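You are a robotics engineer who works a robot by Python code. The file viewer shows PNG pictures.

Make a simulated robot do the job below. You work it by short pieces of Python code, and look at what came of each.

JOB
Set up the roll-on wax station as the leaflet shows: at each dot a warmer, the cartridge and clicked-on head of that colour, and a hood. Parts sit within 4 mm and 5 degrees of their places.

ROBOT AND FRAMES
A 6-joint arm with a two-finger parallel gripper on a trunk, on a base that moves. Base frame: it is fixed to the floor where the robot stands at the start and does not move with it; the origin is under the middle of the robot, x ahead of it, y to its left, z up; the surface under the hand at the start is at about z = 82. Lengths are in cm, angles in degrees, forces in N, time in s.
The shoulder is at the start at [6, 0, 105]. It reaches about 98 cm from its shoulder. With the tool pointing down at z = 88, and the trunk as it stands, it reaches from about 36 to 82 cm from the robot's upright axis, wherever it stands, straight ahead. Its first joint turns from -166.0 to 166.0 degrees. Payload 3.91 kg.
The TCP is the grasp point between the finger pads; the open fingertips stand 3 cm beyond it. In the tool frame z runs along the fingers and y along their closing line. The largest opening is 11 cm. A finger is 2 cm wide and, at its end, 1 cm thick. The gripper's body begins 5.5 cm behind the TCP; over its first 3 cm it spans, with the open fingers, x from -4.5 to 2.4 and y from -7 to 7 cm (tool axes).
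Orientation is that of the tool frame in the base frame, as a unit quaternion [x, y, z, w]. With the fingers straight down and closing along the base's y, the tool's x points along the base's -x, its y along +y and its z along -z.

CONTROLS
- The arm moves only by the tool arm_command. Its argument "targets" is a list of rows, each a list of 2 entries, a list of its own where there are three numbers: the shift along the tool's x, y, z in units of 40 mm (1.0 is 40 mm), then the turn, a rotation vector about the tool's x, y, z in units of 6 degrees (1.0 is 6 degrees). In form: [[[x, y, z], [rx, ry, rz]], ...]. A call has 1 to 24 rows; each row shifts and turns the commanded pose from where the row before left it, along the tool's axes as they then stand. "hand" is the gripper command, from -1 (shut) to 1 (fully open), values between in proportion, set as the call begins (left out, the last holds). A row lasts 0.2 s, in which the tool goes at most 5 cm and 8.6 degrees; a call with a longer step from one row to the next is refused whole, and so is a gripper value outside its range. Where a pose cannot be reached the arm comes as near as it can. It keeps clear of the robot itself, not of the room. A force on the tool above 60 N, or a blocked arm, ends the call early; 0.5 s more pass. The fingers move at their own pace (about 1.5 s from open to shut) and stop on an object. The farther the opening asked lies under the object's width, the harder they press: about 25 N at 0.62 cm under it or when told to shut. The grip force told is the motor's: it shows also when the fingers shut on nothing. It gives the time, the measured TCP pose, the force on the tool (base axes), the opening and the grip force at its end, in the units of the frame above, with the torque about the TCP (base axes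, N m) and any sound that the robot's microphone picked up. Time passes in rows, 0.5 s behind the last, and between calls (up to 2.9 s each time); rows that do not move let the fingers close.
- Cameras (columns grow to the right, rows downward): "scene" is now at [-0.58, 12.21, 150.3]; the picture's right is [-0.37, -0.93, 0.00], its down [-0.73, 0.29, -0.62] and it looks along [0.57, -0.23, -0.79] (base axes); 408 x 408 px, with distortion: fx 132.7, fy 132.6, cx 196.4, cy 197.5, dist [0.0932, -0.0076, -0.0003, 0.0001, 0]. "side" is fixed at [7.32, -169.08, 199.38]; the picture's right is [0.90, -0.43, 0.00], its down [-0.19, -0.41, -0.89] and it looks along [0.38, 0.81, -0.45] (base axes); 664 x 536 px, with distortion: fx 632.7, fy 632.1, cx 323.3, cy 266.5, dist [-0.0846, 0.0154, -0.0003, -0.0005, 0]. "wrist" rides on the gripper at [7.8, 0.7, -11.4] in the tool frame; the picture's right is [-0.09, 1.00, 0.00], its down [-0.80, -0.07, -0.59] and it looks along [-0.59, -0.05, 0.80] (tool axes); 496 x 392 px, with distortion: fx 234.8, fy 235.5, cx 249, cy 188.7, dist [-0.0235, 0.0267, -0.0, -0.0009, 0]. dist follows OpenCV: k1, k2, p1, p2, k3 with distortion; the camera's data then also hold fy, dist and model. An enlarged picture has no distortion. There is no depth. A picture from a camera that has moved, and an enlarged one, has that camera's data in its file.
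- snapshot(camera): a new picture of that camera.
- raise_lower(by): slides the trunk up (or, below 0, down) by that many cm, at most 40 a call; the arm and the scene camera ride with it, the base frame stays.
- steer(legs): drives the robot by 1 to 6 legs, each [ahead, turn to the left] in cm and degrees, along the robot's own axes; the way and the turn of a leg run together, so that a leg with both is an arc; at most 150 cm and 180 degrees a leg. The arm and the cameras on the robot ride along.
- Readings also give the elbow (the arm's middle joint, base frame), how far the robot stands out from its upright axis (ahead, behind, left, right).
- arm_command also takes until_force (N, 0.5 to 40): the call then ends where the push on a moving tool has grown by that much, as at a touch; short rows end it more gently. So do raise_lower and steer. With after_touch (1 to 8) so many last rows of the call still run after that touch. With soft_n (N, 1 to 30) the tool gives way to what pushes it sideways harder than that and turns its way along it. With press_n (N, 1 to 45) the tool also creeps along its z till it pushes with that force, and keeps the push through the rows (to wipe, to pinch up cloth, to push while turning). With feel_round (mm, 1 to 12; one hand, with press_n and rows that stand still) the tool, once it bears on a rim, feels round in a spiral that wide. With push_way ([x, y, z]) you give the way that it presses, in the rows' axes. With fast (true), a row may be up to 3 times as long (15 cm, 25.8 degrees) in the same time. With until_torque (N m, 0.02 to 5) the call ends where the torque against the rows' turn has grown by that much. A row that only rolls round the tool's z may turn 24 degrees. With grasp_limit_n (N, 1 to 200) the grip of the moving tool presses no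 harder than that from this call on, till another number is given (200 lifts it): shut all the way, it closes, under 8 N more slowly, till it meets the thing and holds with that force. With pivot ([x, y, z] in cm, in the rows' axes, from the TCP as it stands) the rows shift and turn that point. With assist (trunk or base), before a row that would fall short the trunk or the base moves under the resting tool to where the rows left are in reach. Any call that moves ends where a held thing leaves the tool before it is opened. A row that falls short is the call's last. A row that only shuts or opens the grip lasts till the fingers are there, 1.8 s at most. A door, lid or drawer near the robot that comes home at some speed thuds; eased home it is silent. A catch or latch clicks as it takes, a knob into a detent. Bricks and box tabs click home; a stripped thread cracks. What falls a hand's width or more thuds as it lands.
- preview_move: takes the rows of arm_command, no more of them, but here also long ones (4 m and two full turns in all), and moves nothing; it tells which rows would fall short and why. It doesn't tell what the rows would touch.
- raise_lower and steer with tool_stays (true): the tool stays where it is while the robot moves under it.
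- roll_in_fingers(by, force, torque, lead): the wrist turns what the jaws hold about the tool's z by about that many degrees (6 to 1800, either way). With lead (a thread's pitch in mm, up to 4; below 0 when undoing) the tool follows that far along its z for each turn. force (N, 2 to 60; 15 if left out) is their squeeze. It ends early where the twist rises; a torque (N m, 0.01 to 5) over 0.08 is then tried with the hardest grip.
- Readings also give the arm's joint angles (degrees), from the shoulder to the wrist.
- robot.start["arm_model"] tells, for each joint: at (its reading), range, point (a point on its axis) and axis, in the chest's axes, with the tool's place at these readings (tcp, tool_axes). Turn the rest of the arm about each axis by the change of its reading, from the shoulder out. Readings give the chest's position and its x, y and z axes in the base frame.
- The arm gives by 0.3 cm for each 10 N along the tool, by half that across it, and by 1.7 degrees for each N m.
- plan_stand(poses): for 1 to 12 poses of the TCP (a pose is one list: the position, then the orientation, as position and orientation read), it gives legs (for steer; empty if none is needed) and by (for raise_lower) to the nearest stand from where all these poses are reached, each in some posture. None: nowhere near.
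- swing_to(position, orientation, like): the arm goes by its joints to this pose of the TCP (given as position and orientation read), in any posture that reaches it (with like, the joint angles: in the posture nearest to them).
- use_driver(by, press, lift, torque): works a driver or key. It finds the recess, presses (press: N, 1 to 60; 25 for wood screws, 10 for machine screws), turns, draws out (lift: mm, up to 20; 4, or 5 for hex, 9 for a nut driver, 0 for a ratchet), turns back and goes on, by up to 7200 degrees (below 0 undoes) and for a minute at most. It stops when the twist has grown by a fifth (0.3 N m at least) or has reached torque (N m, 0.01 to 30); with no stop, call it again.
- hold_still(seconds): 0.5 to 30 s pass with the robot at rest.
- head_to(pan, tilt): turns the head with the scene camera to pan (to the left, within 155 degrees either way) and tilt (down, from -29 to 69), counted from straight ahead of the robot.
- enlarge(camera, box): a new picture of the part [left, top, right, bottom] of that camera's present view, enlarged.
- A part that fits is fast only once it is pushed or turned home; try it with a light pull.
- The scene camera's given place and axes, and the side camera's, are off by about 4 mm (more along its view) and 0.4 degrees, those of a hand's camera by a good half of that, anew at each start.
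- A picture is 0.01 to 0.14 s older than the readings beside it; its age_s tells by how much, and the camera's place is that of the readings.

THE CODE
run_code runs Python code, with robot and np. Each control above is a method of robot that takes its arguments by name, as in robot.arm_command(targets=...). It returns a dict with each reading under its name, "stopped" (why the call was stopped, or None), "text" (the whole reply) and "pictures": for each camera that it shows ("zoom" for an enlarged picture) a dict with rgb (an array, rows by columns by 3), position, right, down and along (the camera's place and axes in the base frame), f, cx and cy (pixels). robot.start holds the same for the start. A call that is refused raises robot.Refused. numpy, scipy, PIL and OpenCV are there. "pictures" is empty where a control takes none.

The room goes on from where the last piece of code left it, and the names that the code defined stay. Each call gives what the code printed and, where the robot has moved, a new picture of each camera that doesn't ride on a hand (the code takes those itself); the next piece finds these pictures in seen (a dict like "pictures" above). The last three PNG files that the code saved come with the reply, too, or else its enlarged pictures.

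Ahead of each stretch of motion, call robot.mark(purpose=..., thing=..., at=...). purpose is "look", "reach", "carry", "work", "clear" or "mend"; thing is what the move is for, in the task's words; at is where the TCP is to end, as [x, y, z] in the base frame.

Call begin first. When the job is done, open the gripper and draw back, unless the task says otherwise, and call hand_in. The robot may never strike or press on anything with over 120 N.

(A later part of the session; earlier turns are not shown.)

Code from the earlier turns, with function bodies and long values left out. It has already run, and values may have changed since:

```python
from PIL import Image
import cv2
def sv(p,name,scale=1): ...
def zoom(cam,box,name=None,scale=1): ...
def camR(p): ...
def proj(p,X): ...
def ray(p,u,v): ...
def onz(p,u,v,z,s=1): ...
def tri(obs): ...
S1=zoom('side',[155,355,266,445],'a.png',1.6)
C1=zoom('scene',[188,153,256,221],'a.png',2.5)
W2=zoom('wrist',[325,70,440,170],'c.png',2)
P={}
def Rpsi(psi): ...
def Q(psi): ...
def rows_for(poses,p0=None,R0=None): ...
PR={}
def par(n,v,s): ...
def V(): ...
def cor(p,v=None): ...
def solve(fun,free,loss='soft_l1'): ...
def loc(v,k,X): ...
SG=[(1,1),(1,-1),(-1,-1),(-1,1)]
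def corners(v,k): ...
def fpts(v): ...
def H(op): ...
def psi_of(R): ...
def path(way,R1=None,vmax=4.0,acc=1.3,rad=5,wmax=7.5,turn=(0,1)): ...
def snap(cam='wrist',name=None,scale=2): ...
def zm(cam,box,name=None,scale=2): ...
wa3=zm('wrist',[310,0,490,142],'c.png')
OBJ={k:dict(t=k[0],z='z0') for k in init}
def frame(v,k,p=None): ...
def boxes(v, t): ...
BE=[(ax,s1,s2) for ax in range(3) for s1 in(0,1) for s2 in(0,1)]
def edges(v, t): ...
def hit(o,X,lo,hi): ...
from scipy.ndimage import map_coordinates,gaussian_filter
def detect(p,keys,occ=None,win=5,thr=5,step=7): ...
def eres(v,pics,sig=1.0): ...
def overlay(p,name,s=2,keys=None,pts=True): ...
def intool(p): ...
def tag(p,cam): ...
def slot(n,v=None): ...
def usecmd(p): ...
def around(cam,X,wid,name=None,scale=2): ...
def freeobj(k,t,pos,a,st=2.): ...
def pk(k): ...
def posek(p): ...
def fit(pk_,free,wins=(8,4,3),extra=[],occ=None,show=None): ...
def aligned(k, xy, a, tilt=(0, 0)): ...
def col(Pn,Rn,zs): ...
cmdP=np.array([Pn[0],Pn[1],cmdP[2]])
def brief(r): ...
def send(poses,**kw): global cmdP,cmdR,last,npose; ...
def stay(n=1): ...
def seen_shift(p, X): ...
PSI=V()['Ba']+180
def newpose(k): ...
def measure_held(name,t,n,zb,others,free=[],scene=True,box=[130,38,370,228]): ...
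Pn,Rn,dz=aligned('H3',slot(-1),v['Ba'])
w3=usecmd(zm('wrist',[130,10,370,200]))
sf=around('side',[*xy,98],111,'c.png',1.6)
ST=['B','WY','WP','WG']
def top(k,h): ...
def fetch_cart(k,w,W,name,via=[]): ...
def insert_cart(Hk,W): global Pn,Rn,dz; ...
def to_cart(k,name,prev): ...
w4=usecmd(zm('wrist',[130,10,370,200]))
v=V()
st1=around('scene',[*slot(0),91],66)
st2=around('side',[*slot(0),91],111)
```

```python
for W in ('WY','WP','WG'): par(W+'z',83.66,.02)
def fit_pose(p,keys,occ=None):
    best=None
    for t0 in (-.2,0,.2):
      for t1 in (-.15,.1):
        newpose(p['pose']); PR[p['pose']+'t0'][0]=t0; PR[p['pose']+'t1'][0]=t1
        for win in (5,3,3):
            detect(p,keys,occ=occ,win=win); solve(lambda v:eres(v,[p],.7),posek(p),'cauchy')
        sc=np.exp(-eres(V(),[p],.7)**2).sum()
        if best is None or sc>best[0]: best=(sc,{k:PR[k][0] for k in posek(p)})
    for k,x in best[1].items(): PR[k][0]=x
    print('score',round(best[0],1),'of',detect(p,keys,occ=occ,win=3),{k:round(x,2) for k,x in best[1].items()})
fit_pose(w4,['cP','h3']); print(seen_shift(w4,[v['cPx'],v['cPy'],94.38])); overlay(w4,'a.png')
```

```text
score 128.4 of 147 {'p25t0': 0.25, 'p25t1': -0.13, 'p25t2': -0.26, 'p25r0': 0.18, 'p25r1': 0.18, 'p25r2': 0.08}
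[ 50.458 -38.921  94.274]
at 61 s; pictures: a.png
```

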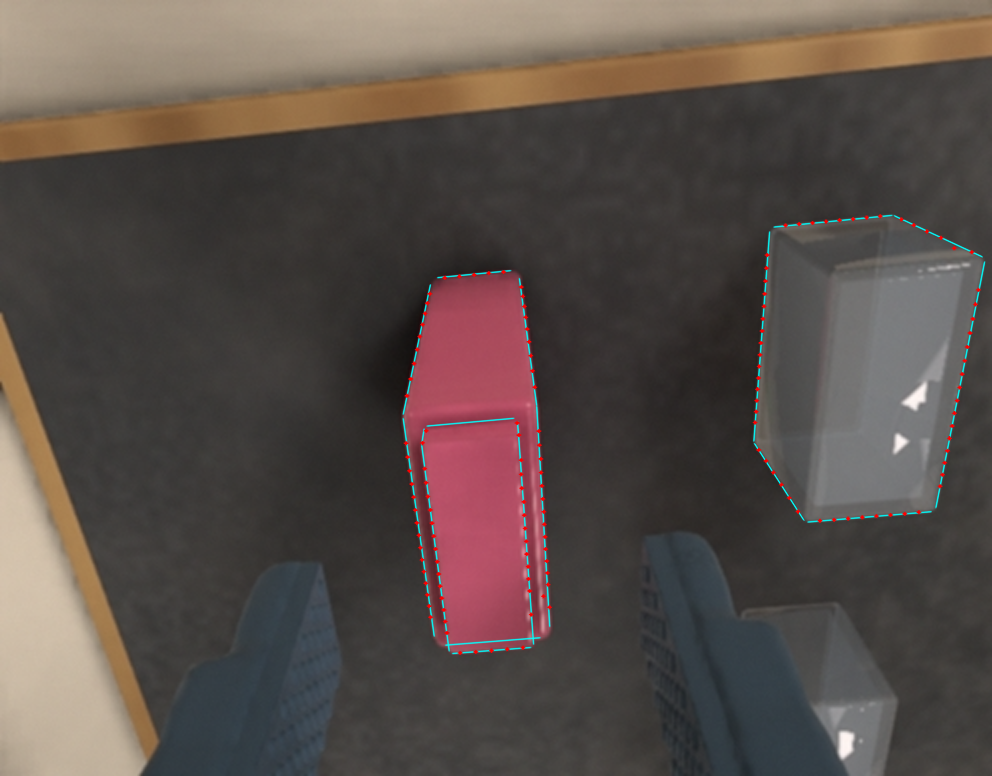

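```python
fetch_cart('cP',w4,'WP','pink cartridge')
m5=measure_held('H5','c',0,95.38,ST,free=['WP','WG']); print(top('WP',10.5))
```

```text
grip at [ 50.458 -38.921  94.274]
t 62.6 pos [50.3, -38.96, 95.56] cmd [ 50.408 -38.921  95.55 ] rot err [-0.31  0.18 -0.18] F [0.6, -0.3, 0.7] T [-0.01, 0.01, 0.0] open 5.06 grip 0.1 chest z 104.87 | stopped: None {}
t 63.3 pos [50.33, -38.96, 95.56] cmd [ 50.408 -38.921  95.55 ] rot err [-0.31  0.18 -0.18] F [-0.7, 0.2, 0.0] T [0.01, -0.01, 0.02] open 2.35 grip 25.1 chest z 104.87 | stopped: None {'mean force': [-0.07, -0.08, 0.02]}
t 67.5 pos [40.58, 9.26, 107.77] cmd [ 40.512   9.224 107.7  ] rot err [-0.31  0.19  0.26] F [0.3, 0.4, -1.2] T [0.03, 0.0, 0.01] open 2.34 grip 24.6 chest z 104.87 | stopped: None {}
n [146, 187, 195] med [0.29, 0.22, 0.22]
{'H5x': (40.31, 0.01), 'H5y': (9.21, 0.02), 'H5z': (95.38, 0.02), 'H5a': (80.94, 0.2), 'H5u': (0.03, 0.16), 'H5v': (0.37, 0.09), 'p28t0': (0.2, 0.02), 'p28t1': (0.07, 0.05), 'p28t2': (-0.17, 0.04), 'p28r0': (0.13, 0.12), 'p28r1': (0.17, 0.08), 'p28r2': (-0.13, 0.1), 'WPx': (40.47, 0.04), 'WPy': (9.26, 0.03), 'WPz': (83.66, 0.01), 'WPa': (81.26, 0.26), 'WPu': (0.03, 0.18), 'WPv': (0.22, 0.21), 'WGx': (39.11, 0.02), 'WGy': (1.25, 0.03), 'WGz': (83.66, 0.01), 'WGa': (80.89, 0.14), 'WGu': (-0.03, 0.15), 'WGv': (-0.14, 0.12)}
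[40.51   9.255 94.163]
at 68 s; pictures: scene, side, a.png, b.png, c.png
```

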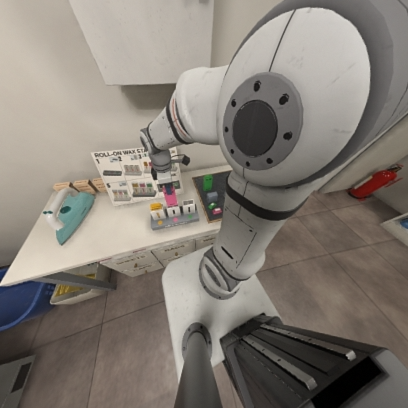

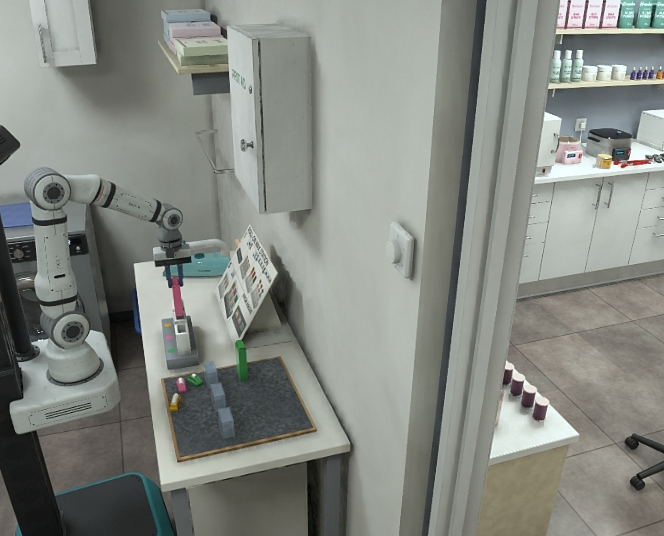

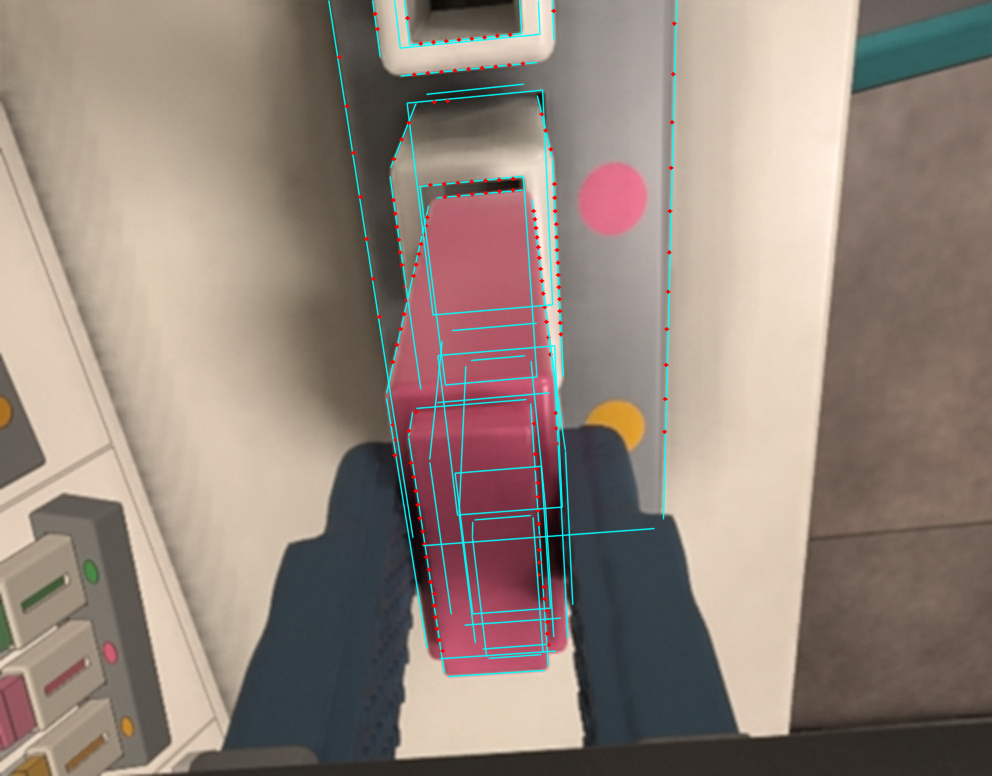

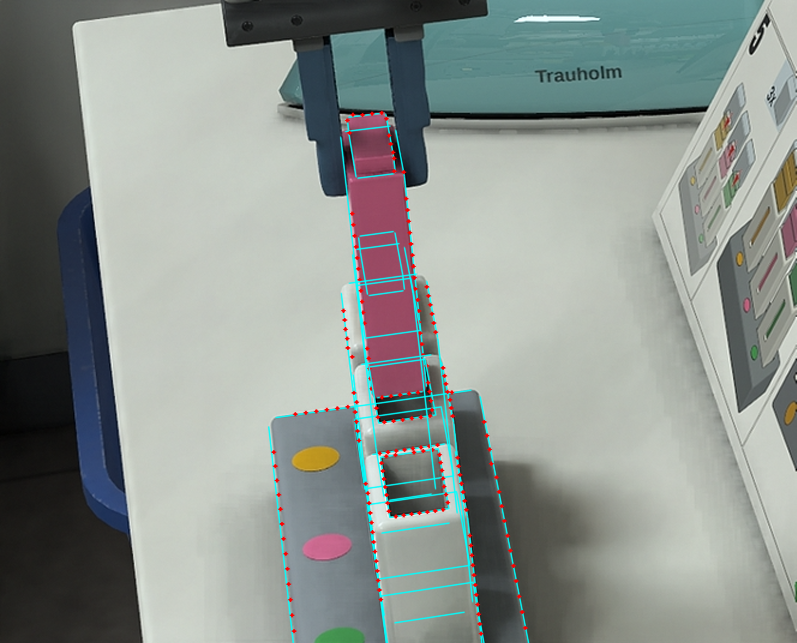

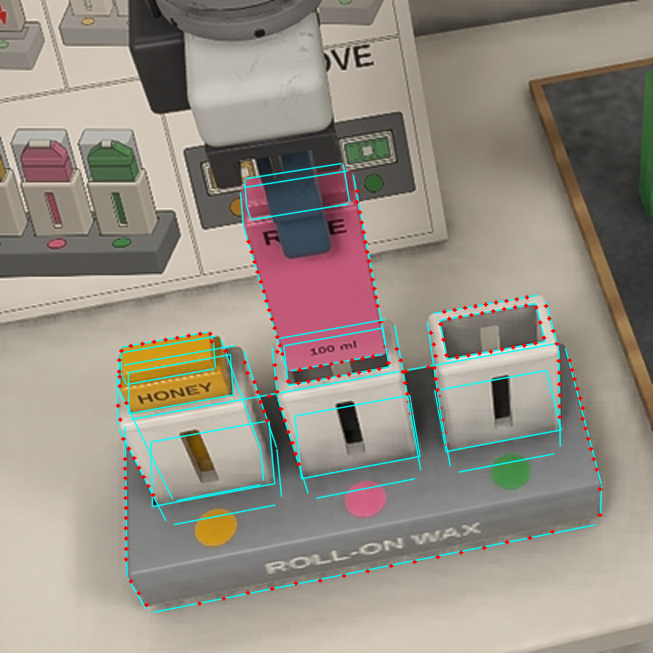

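```python
zb=insert_cart('H5','WP')
assert zb<85.3
to_cart('cG','green cartridge','pink cartridge')
w5=usecmd(zm('wrist',[130,10,370,200])); v=V()
fit_pose(w5,['cG','h1']); print(seen_shift(w5,[v['cGx'],v['cGy'],94.38])); overlay(w5,'a.png')
w5b=usecmd(zm('wrist',[316,40,496,182],'b.png'))
```

```text
shift [0.119 0.054 0.001] turn [-0.029 -0.369  0.103] tcp above bottom 12.324393720279986
t 72.7 pos [40.5, 9.35, 97.43] cmd [40.63   9.278 97.43 ] rot err [ 0.06 -0.2  -0.  ] F [-0.8, 0.3, 1.4] T [0.02, 0.06, 0.01] open 2.34 grip 25.2 chest z 104.87 | stopped: stopped in row 11: the force on the tool changed by as much as was asked; the commanded pose now lies on the row's line, as far along as the tool got {}
bottom 85.10560627972002
t 73.4 pos [40.5, 9.35, 97.4] cmd [40.63   9.278 97.43 ] rot err [ 0.06 -0.2  -0.  ] F [0.1, 0.1, -0.2] T [0.0, -0.03, 0.01] open 5.04 grip 0.0 chest z 104.87 | stopped: None {'mean force': [0.07, 0.18, 0.09]}
t 76.3 pos [52.7, -16.17, 99.85] cmd [ 52.753 -16.148 100.   ] rot err [-0.17 -0.15 -0.14] F [-0.4, -0.3, 0.5] T [-0.03, -0.03, 0.01] open 5.04 grip 0.0 chest z 104.87 | stopped: None {}
score 115.6 of 142 {'p31t0': 0.23, 'p31t1': -0.16, 'p31t2': -0.06, 'p31r0': 0.16, 'p31r1': -0.08, 'p31r2': 0.02}
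[ 52.846 -16.136  94.452]
at 76 s; pictures: scene, side, a.png, b.png
```

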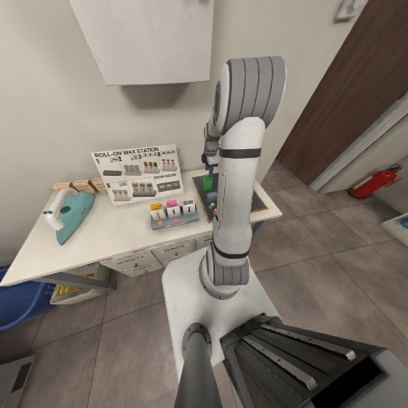

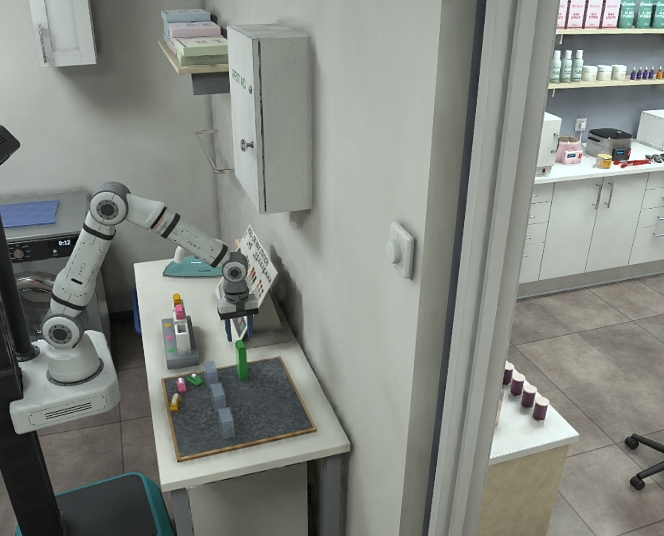

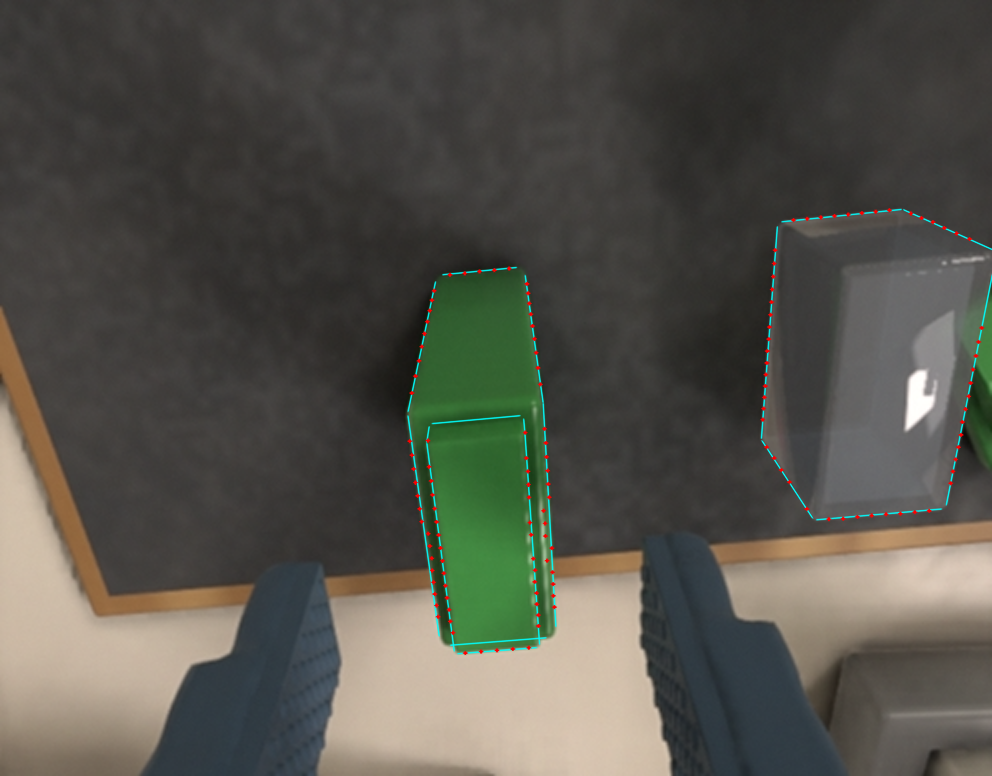

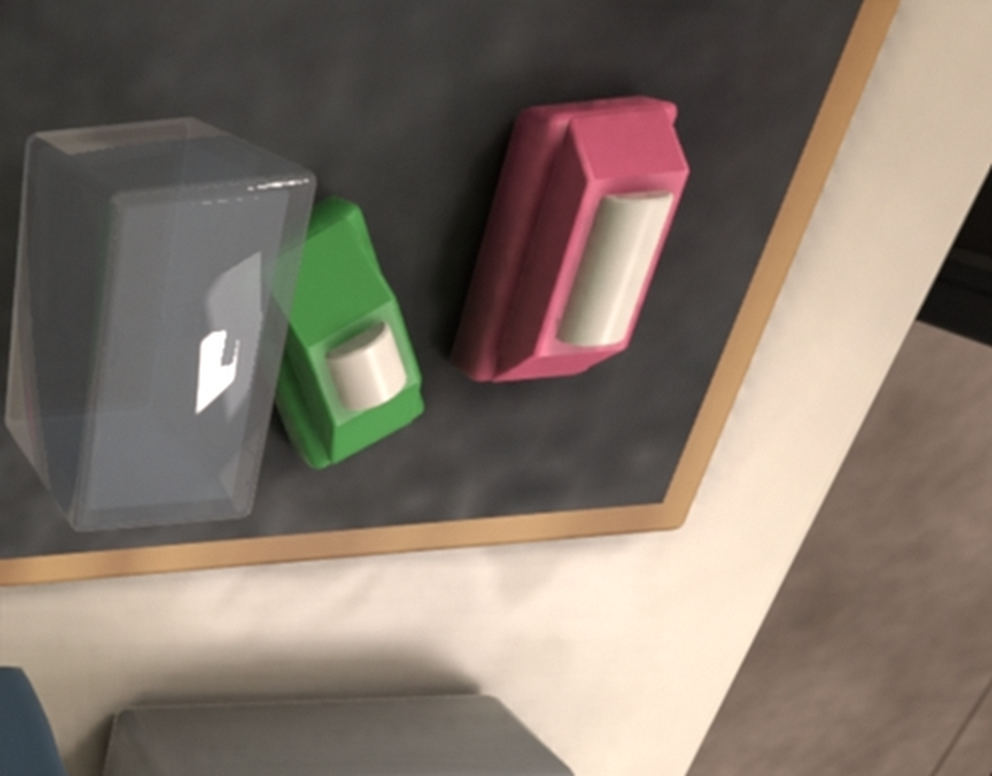

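```python
st1=around('scene',[*slot(0),91],66); st2=around('side',[*slot(0),91],111)
freeobj('CP','c',[*top('WP',5)[:2],85.04],PSI-180,.4); ST.append('CP')
fit([(st1,ST),(st2,ST)],pk('CP'),wins=(5,3))
SH=around('side',[36,-17,85],111)
fetch_cart('cG',w5,'WG','green cartridge')
m6=measure_held('H6','c',-1,95.38,ST,free=['WG'],scene=False); print(top('WG',10.5))
```

```text
n [175, 194] med [0.24, 0.33]
{'CPx': (40.6, 0.07), 'CPy': (9.28, 0.07), 'CPz': (85.05, 0.02), 'CPa': (81.23, 0.36), 'CPu': (0.04, 0.37), 'CPv': (0.04, 0.35)}
grip at [ 52.846 -16.136  94.452]
t 77.5 pos [52.77, -16.13, 95.59] cmd [ 52.796 -16.136  95.55 ] rot err [-0.25 -0.07 -0.14] F [0.2, -0.3, -0.4] T [0.01, 0.01, 0.03] open 5.04 grip 0.0 chest z 104.87 | stopped: None {}
t 79.0 pos [52.76, -16.09, 95.45] cmd [ 52.796 -16.136  95.55 ] rot err [-0.25 -0.07 -0.14] F [-0.2, -0.8, 2.9] T [0.0, -0.01, -0.01] open 2.34 grip 25.1 chest z 104.88 | stopped: None {'mean force': [-0.18, 0.1, 0.69]}
t 81.9 pos [38.96, 1.13, 107.72] cmd [ 39.083   1.255 107.7  ] rot err [-0.16  0.01 -0.06] F [-0.3, -0.1, -1.4] T [0.03, 0.01, -0.01] open 2.34 grip 25.5 chest z 104.87 | stopped: None {}
n [142, 167] med [0.25, 0.39]
{'H6x': (38.98, 0.01), 'H6y': (1.1, 0.03), 'H6z': (95.45, 0.03), 'H6a': (80.08, 0.19), 'H6u': (0.23, 0.21), 'H6v': (0.07, 0.09), 'p34t0': (0.16, 0.03), 'p34t1': (-0.1, 0.06), 'p34t2': (-0.18, 0.06), 'p34r0': (-0.02, 0.12), 'p34r1': (0.03, 0.08), 'p34r2': (0.09, 0.12), 'WGx': (39.12, 0.02), 'WGy': (1.26, 0.06), 'WGz': (83.65, 0.02), 'WGa': (80.83, 0.15), 'WGu': (0.08, 0.25), 'WGv': (-0.14, 0.14)}
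[39.096  1.249 94.152]
at 82 s; pictures: scene, side, a.png, b.png, c.png
```

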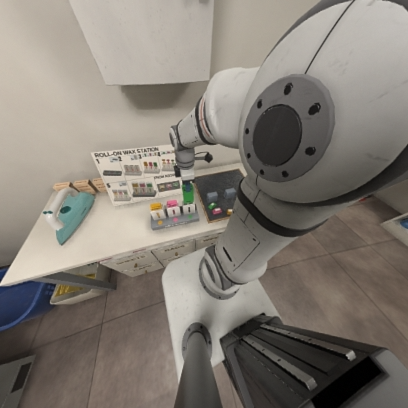

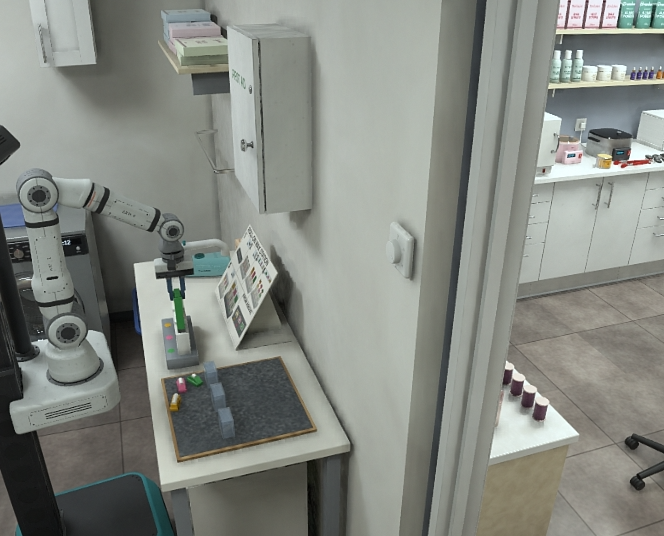

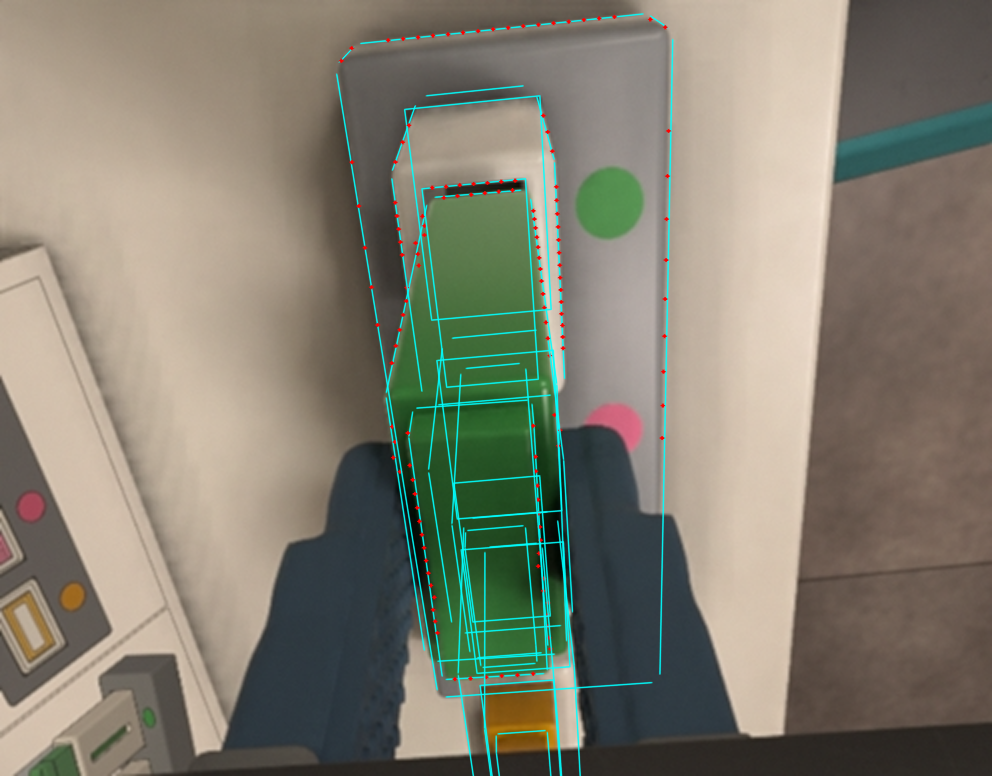

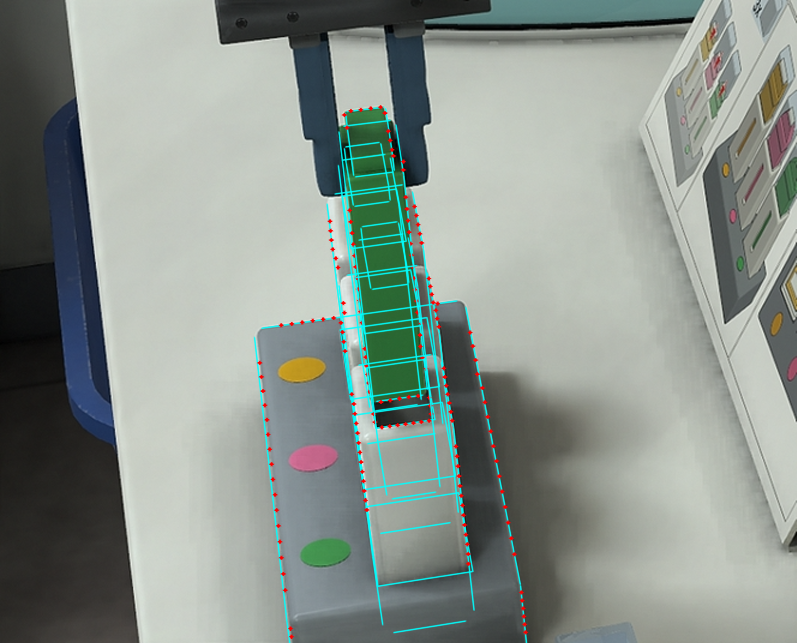

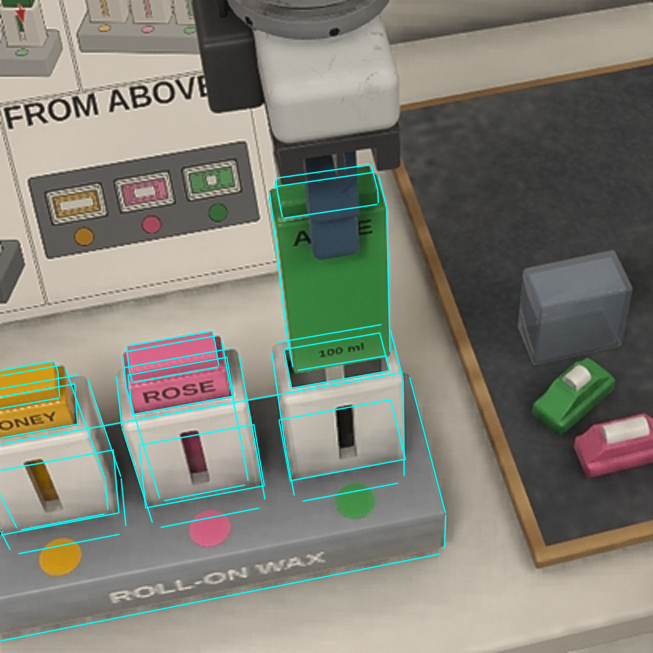

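```python
CH=around('scene',[36,-17,85],66)
zb=insert_cart('H6','WG')
for k,x,s in (('rI',5,.2),('rJ',2.4,.2),('rH',1.1,.3),('rr',.2,.08),('tI',4.6,.3),('tJ',1.9,.3),('tK',1.8,.3),('tH',2.3,.4),('oR',.55,.1),('oH',2.3,.4),('LY',4.4,.4),('LP',3.1,.4),('LG',1.8,.4),('oD',.6,.3)): par(k,x,s)
_boxes,_edges=boxes,edges
def boxes(v,t): return _boxes(v,t[0])
def edges(v,t):
    E=_edges(v,t)
    if t[0]!='r': return E
    L=v['L'+t[1]]; lo=[[a*v['tI']/2,b*v['tJ']/2,v['rH']] for a,b in SG]; hi=[[a*L/2,b*v['tK']/2,v['tH']] for a,b in SG]; l=(L-v['oD'])/2
    return np.array(list(E)+[[*hi[i],*hi[(i+1)%4],0] for i in range(4)]+[[*lo[i],*hi[i],0] for i in range(4)]+[[-l,0,v['oH'],l,0,v['oH'],v['oR']]]*2)
def polys(v,t):
    out=[]
    for lo,hi,r in boxes(v,t):
        N=np.array([[a,b,c] for a in(-1,0,1) for b in(-1,0,1) for c in(-1,0,1) if 0<abs(a)+abs(b)+abs(c)<3],float); N/=np.linalg.norm(N,axis=1)[:,None]
        out.append((N,(np.where(N>0,hi-r,lo+r)*N).sum(1)+r))
    if t[0]=='r':
        from scipy.spatial import ConvexHull
        L=v['L'+t[1]]; l=(L-v['oD'])/2
        for pts in ([[a*v['tI']/2,b*v['tJ']/2,v['rH']] for a,b in SG]+[[a*L/2,b*v['tK']/2,v['tH']] for a,b in SG],[[s*l,v['oR']*np.cos(a),v['oH']+v['oR']*np.sin(a)] for s in(-1,1) for a in np.arange(12)*np.pi/6]):
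            e=ConvexHull(pts).equations; out.append((e[:,:3],-e[:,3]))
    return out
def hitp(o,X,N,D):
    den=(X-o)@N.T; num=(D-N@o)[None,:]; den[np.abs(den)<1e-9]=1e-9; t=num/den
    a=np.where(den<0,t,-1e9).max(1); b=np.where(den>0,t,1e9).min(1); return (a<b)&(a<1)&(b>0)
def samples(p,keys,occ=None,step=7,nmax=16,lim=(.1,.9)):
    v=V(); q=cor(p,v); PO={k2:(frame(v,k2,p),polys(v,OBJ[k2]['t'])) for k2 in set(keys)|set(occ or [])}
    for k in keys:
        t=OBJ[k]['t']; R,T=frame(v,k,p); E=edges(v,t); nb=len(boxes(v,t)); oc=R.T@(q['position']-T)
        for ei,e in enumerate(E):
            A,B,r=e[:3],e[3:6],e[6]; n=np.cross(A-oc,B-oc); n/=np.linalg.norm(n); side=0; own=0
            if ei<12*nb:
                ax,s1,s2=BE[ei%12]; c1=n[(ax+1)%3]*(2*s1-1); c2=n[(ax+2)%3]*(2*s2-1); own=ei//12
                if c1*c2<=0: continue
                side=np.sign(c1)
                if t=='B' and max(A[2],B[2])<84: continue
            elif t[0]=='r':
                own=1 if ei<20 else 2; side=0 if ei<20 else (1 if ei==20 else -1)
            ab=np.array([A,B])+side*r*n
            if (((ab@R.T+T)-q['position'])@q['along']).min()<2: continue
            uv=proj(q,ab@R.T+T); L=np.linalg.norm(uv[1]-uv[0])
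            if L<5 or L>3000: continue
            tt=np.linspace(*lim,int(np.clip(L/step,2,nmax)))[:,None]; X=(ab[0]*(1-tt)+ab[1]*tt)@R.T+T
            ok=np.ones(len(X),bool)
            for k2,((R2,T2),PL) in PO.items():
                if OBJ[k2].get('clear') and k2!=k: continue
                for bi,(N,D) in enumerate(PL):
                    if k2==k and bi==own and side!=0: continue
                    m=-.02 if (k2==k and bi==own) else (.01 if k2==k else .04)
                    ok&=~hitp(R2.T@(q['position']-T2),(X-T2)@R2,N,D+m)
            if 'tcp' in p:
                o2=p['tR'].T@(q['position']-p['tcp']); X2=(X-p['tcp'])@p['tR']; h=p['open']/2
                for lo,hi in (([-1.3,h-.1,-6],[1.3,h+1.3,3.2]),([-1.3,-h-1.3,-6],[1.3,-h+.1,3.2]),([-1.3,h,-6],[1.3,h+1.9,1]),([-1.3,-h-1.9,-6],[1.3,-h,1]),([-4.7,-7.2,-25],[2.7,7.2,-5.2]),([2,-1.2,-15],[10,2.6,-12])):
                    ok&=~hit(o2,X2.copy(),np.array(lo),np.array(hi))
            d=(uv[1]-uv[0])/L
            yield k,ei,side,proj(q,X)[ok],np.array([-d[1],d[0]])
def detect(p,keys,occ=None,win=5,thr=4,step=6):
    out=[]; cor(p)
    if '_g' not in p: p['_g']=gaussian_filter(p['rgb'].astype(float),(.7,.7,0))
    G=p['_g']; Hh,Ww=G.shape[:2]; ss=np.arange(-win-1,win+1.01,.25)
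    for k,ei,side,U,nn in samples(p,keys,occ,step):
        for u in U:
            if not(win+1<u[0]<Ww-win-2 and win+1<u[1]<Hh-win-2): continue
            if 'mask' in p and p['mask'](u): continue
            pp=u+ss[:,None]*nn; pr=np.stack([map_coordinates(G[...,c],[pp[:,1],pp[:,0]],order=1) for c in range(3)],1)
            g=np.linalg.norm(pr[4:]-pr[:-4],axis=1); s2_=ss[2:-2]; i=np.argmax(g*np.exp(-(s2_/(1.5*win))**2))
            if g[i]<thr or i<3 or i>len(g)-4: continue
            w=np.clip(g[max(i-6,0):i+7]-.6*g[i],0,None); s0=(w*s2_[max(i-6,0):i+7]).sum()/w.sum()
            out.append((k,ei,side,u+s0*nn))
    D={}
    for k in keys:
        L=[o for o in out if o[0]==k]
        if L: D[k]=dict(e=np.array([o[1] for o in L]),s=np.array([o[2] for o in L]),uv=np.array([o[3] for o in L]),d=np.array([p['_R']@ray(p,*o[3])[1] for o in L]))
    p['D']=D; p['keys']=keys; p['occ']=occ; return len(out)
def overlay(p,name,s=2,keys=None,pts=True):
    im=cv2.resize(p['rgb'],None,fx=s,fy=s,interpolation=cv2.INTER_CUBIC)
    f=lambda u:tuple(int(x) for x in np.round(((u+.5)*s-.5)*16))
    for k,ei,side,U,nn in samples(p,keys or p['keys'],p.get('occ'),1.5,300,(0,1)):
        for u in U:
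            if np.abs(u).max()<2000: cv2.circle(im,f(u),6,(0,255,255),-1,cv2.LINE_AA,4)
    if pts:
        for D in p.get('D',{}).values():
            for u in D['uv']: cv2.circle(im,f(u),20,(255,0,0),-1,cv2.LINE_AA,4)
    Image.fromarray(im).save(name)
for k,o,a in zip(('rG','rP','rY'),P['rollers'],(112,84,63)):
    X=tri([(cor(p),u,w,s) for p,u,w,s in o])[0]; print(X)
    OBJ[k]=dict(t=k,z='z0'); par(k+'x',X[0],1);par(k+'y',X[1],1);par(k+'a',a,10)
RK=['rG','rP','rY']
for p,n,s in ((wa3,'a.png',2),(w5b,'b.png',2),(SH,'c.png',1.6)): p['keys']=RK;p['occ']=['h1'];overlay(p,n,s)
```

```text
shift [ 0.1    0.199 -0.001] turn [-0.228 -0.074  0.745] tcp above bottom 12.252879302373401
t 86.9 pos [39.06, 1.47, 97.38] cmd [39.183  1.454 97.38 ] rot err [ 0.14 -0.   -0.32] F [-0.8, 0.6, 0.4] T [0.02, 0.0, 0.01] open 2.34 grip 25.2 chest z 104.87 | stopped: stopped in row 11: the force on the tool changed by as much as was asked; the commanded pose now lies on the row's line, as far along as the tool got {}
bottom 85.1271206976266
[ 38.457 -13.316  85.964]
[ 34.114 -14.25   85.981]
[ 30.474 -21.704  85.978]
at 87 s; pictures: scene, side, a.png, b.png, c.png
```

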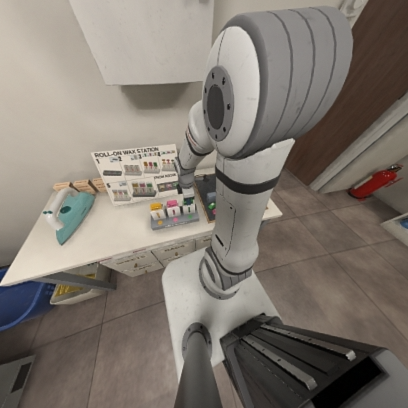

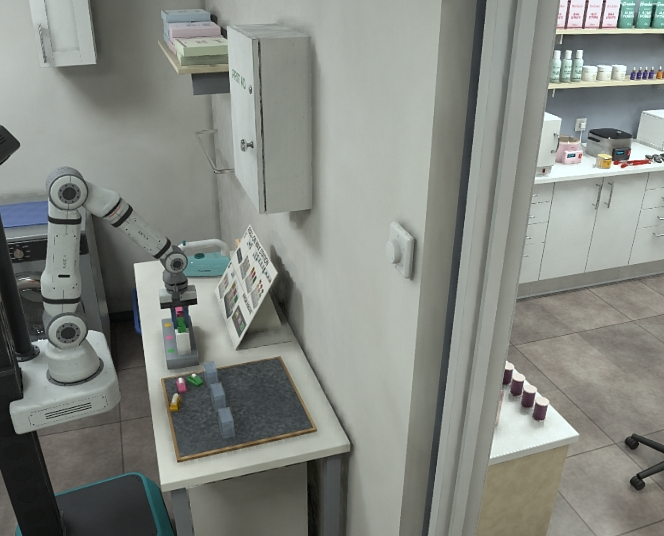

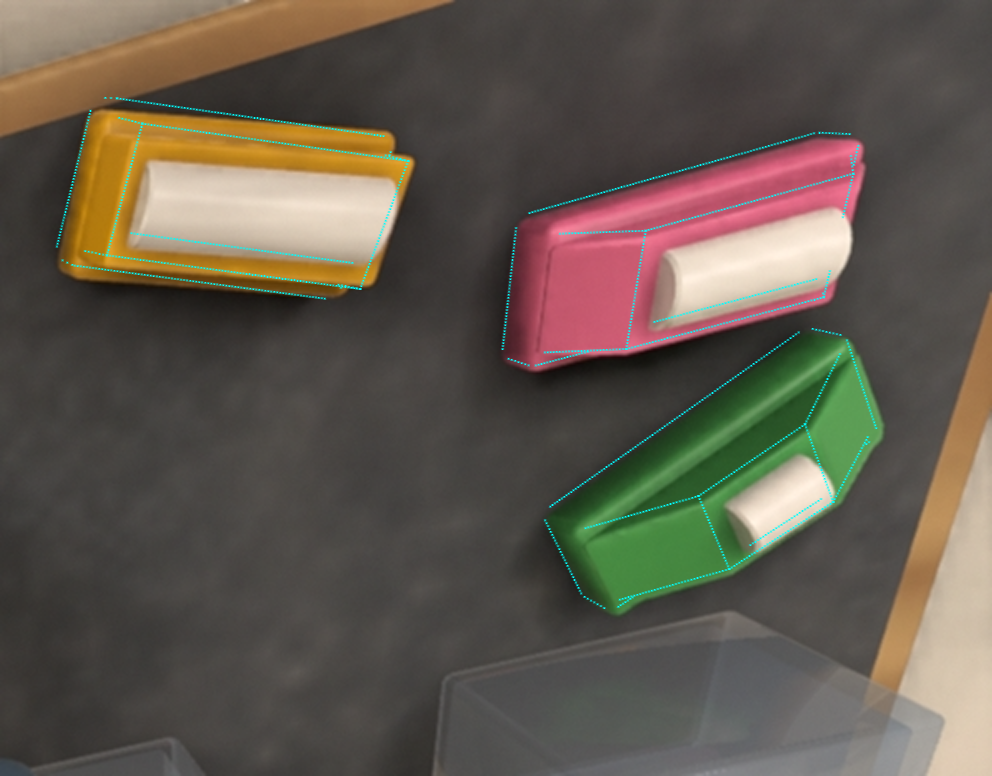

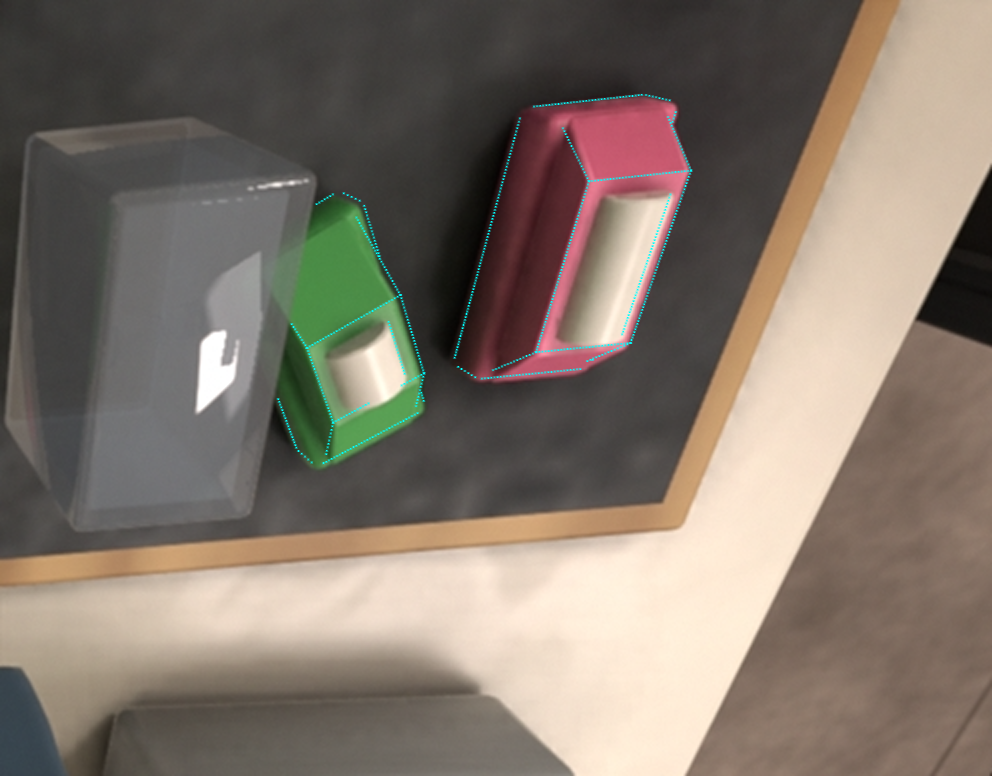

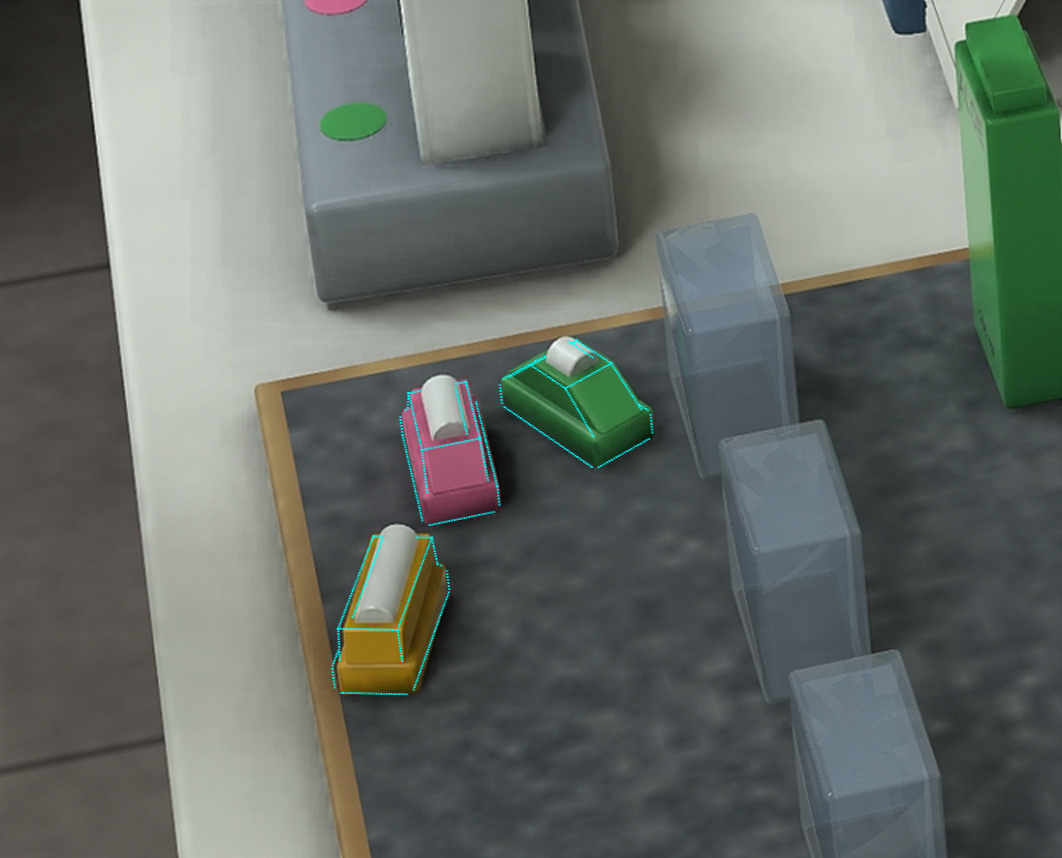

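```python
par('oH',2.45,.3); par('rYa',66,5)
HD=['rI','rJ','rH','rr','tI','tJ','tK','tH','oR','oH','LY','LP','LG']
HP=[wa3,w5b,SH,CH,W2,C1]
fit([(p,RK) for p in HP],sum([pk(k) for k in RK],[]),wins=(5,4),occ=['h1'])
fit([(p,RK) for p in HP],sum([pk(k) for k in RK],[])+HD+posek(w5b),wins=(4,3,3),occ=['h1'])
overlay(wa3,'a.png');overlay(SH,'b.png',1.6)
v=V()
im=np.full((800,800,3),255,np.uint8)
def px(X): return np.round(np.stack([(-X[:,1]-6)*38,(46-X[:,0])*38],1)).astype(np.int32)
def rect(k,I,J,ox=0,oy=0): return loc(v,k,np.array([[ox+a*I/2,oy+b*J/2,0] for a,b in SG]))
for k,c in zip(RK,((0,160,0),(255,80,160),(220,160,0))):
    cv2.fillPoly(im,[px(rect(k,5,2.4))],c)
    for s in(-1,1): cv2.polylines(im,[px(rect(k,2,1,0,s*(1.6+.5)))],True,c,1)
cv2.fillPoly(im,[px(rect('h1',5.9,3.3))],(120,140,170));cv2.fillPoly(im,[px(rect('h2',5.9,3.3))],(120,140,170))
a=onz(cor(SH),281,392,83.23,1.6);b=onz(cor(SH),373,857,83.23,1.6); cv2.polylines(im,[px(np.array([a,b]))],False,(150,100,0),1)
print('tray corner',tri([(cor(S1),94,232,1.6),(cor(W2),963,122,2),(cor(w5b),663,503,2)]))
Image.fromarray(im).save('c.png')
```

```text
n [331, 165, 177, 95, 278, 103] med [0.4, 1.03, 0.53, 0.75, 0.42, 0.64]
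{'rGx': (38.54, 0.0), 'rGy': (-13.26, 0.01), 'rGa': (112.76, 0.22), 'rPx': (34.2, 0.0), 'rPy': (-14.25, 0.01), 'rPa': (83.99, 0.14), 'rYx': (30.53, 0.0), 'rYy': (-21.71, 0.01), 'rYa': (65.83, 0.12)}
n [331, 154, 178, 92, 274, 98] med [0.18, 0.21, 0.19, 0.34, 0.17, 0.39]
{'rGx': (38.52, 0.01), 'rGy': (-13.29, 0.01), 'rGa': (112.58, 0.17), 'rPx': (34.19, 0.0), 'rPy': (-14.25, 0.01), 'rPa': (83.72, 0.13), 'rYx': (30.53, 0.0), 'rYy': (-21.72, 0.01), 'rYa': (65.86, 0.1), 'rI': (5.01, 0.02), 'rJ': (2.42, 0.01), 'rH': (1.25, 0.03), 'rr': (0.24, 0.02), 'tI': (4.91, 0.06), 'tJ': (1.81, 0.02), 'tK': (1.78, 0.01), 'tH': (2.37, 0.01), 'oR': (0.6, 0.0), 'oH': (2.44, 0.01), 'LY': (4.6, 0.01), 'LP': (3.19, 0.02), 'LG': (1.85, 0.02), 'p31t0': (0.17, 0.07), 'p31t1': (-0.22, 0.07), 'p31t2': (0.01, 0.07), 'p31r0': (0.15, 0.14), 'p31r1': (0.07, 0.13), 'p31r2': (0.14, 0.12)}
tray corner (array([30.197, -7.612, 83.251]), [0.03, 0.02, 0.05])
at 87 s; pictures: a.png, b.png, c.png
```

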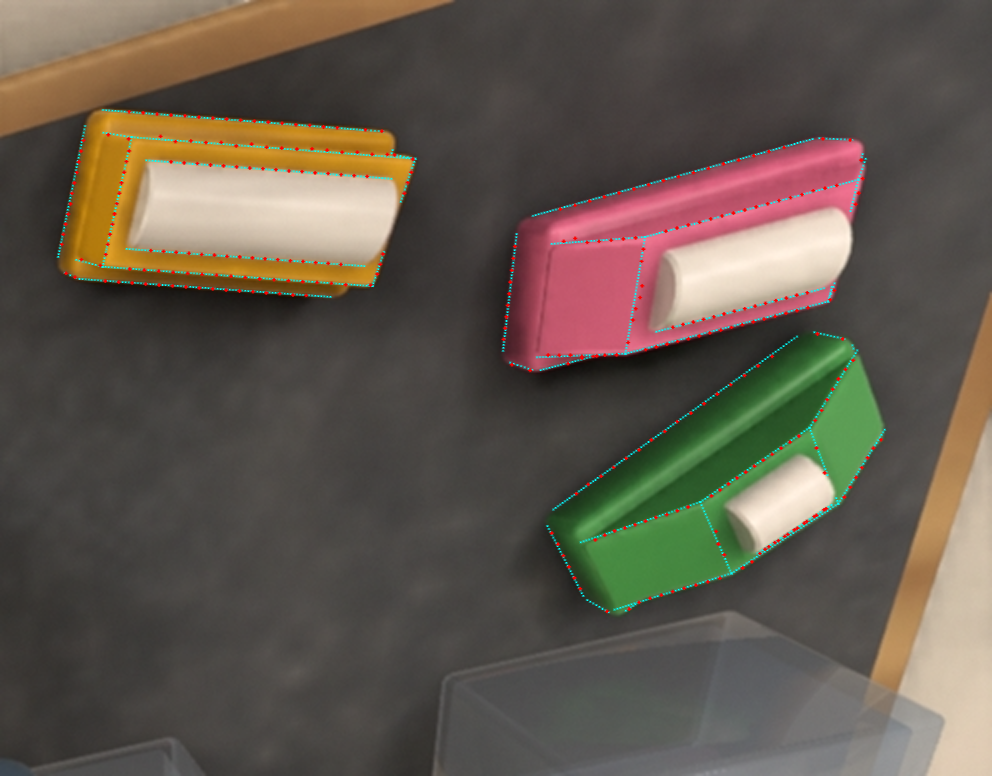

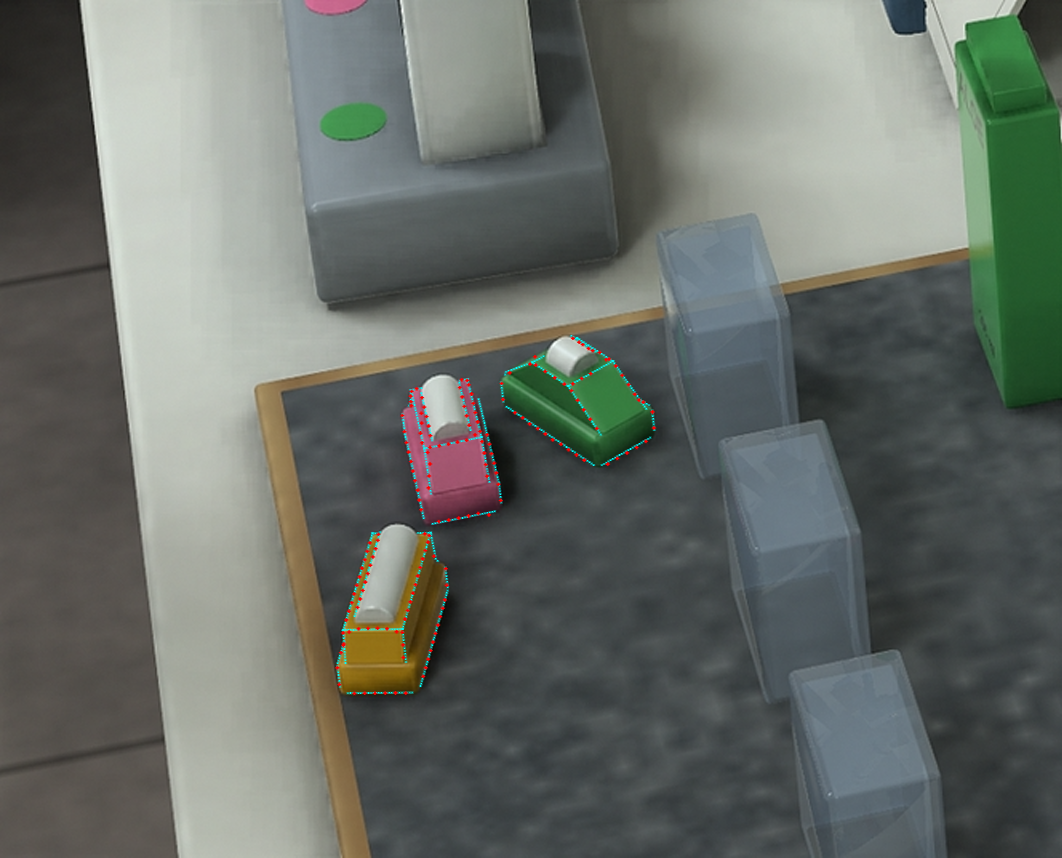

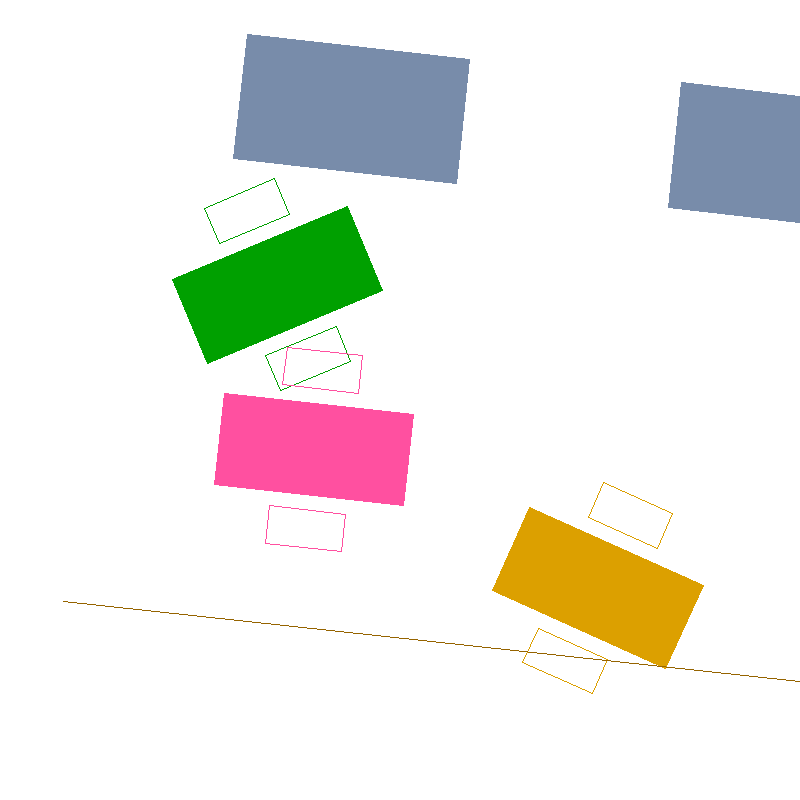

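```python
for a,b in (((311,563),(624,488)),((655,537),(437,525))):
    X,e=tri([(cor(w3),*a,2),(cor(sf),*b,1.6)]); print(X,e,w3['cmd'][1].T@(X-w3['cmd'][0]))
# finger outline in the plane tool x=+1
q=cor(sf); P0,R0=sf['cmd']
for u,w in ((624,488),(654,480),(653,402),(665,398),(662,280),(613,280),(404,525),(388,449),(383,445),(376,325)):
    o,d=ray(q,(u+.5)/1.6-.5,(w+.5)/1.6-.5); o=R0.T@(o-P0-np.array([-.26,-.09,-.05])); d=R0.T@d; print((u,w),o+d*(1-o[0])/d[0])
```

```text
[ 53.907 -29.038  97.349] [0.03, 0.03] [ 1.168 -2.607  2.651]
[ 48.4   -28.35   97.255] [0.01, 0.01] [1.09  2.942 2.745]
(624, 488) [ 1.    -2.894  2.632]
(654, 480) [ 1.    -3.806  2.552]
(653, 402) [ 1.    -3.89  -0.183]
(665, 398) [ 1.    -4.254 -0.244]
(662, 280) [ 1.    -4.333 -4.323]
(613, 280) [ 1.    -2.889 -4.625]
(404, 525) [1.    3.669 2.452]
(388, 449) [ 1.     3.973 -0.277]
(383, 445) [ 1.     4.109 -0.446]
(376, 325) [ 1.     4.058 -4.557]
at 87 s; pictures: none, as the robot has not moved
```

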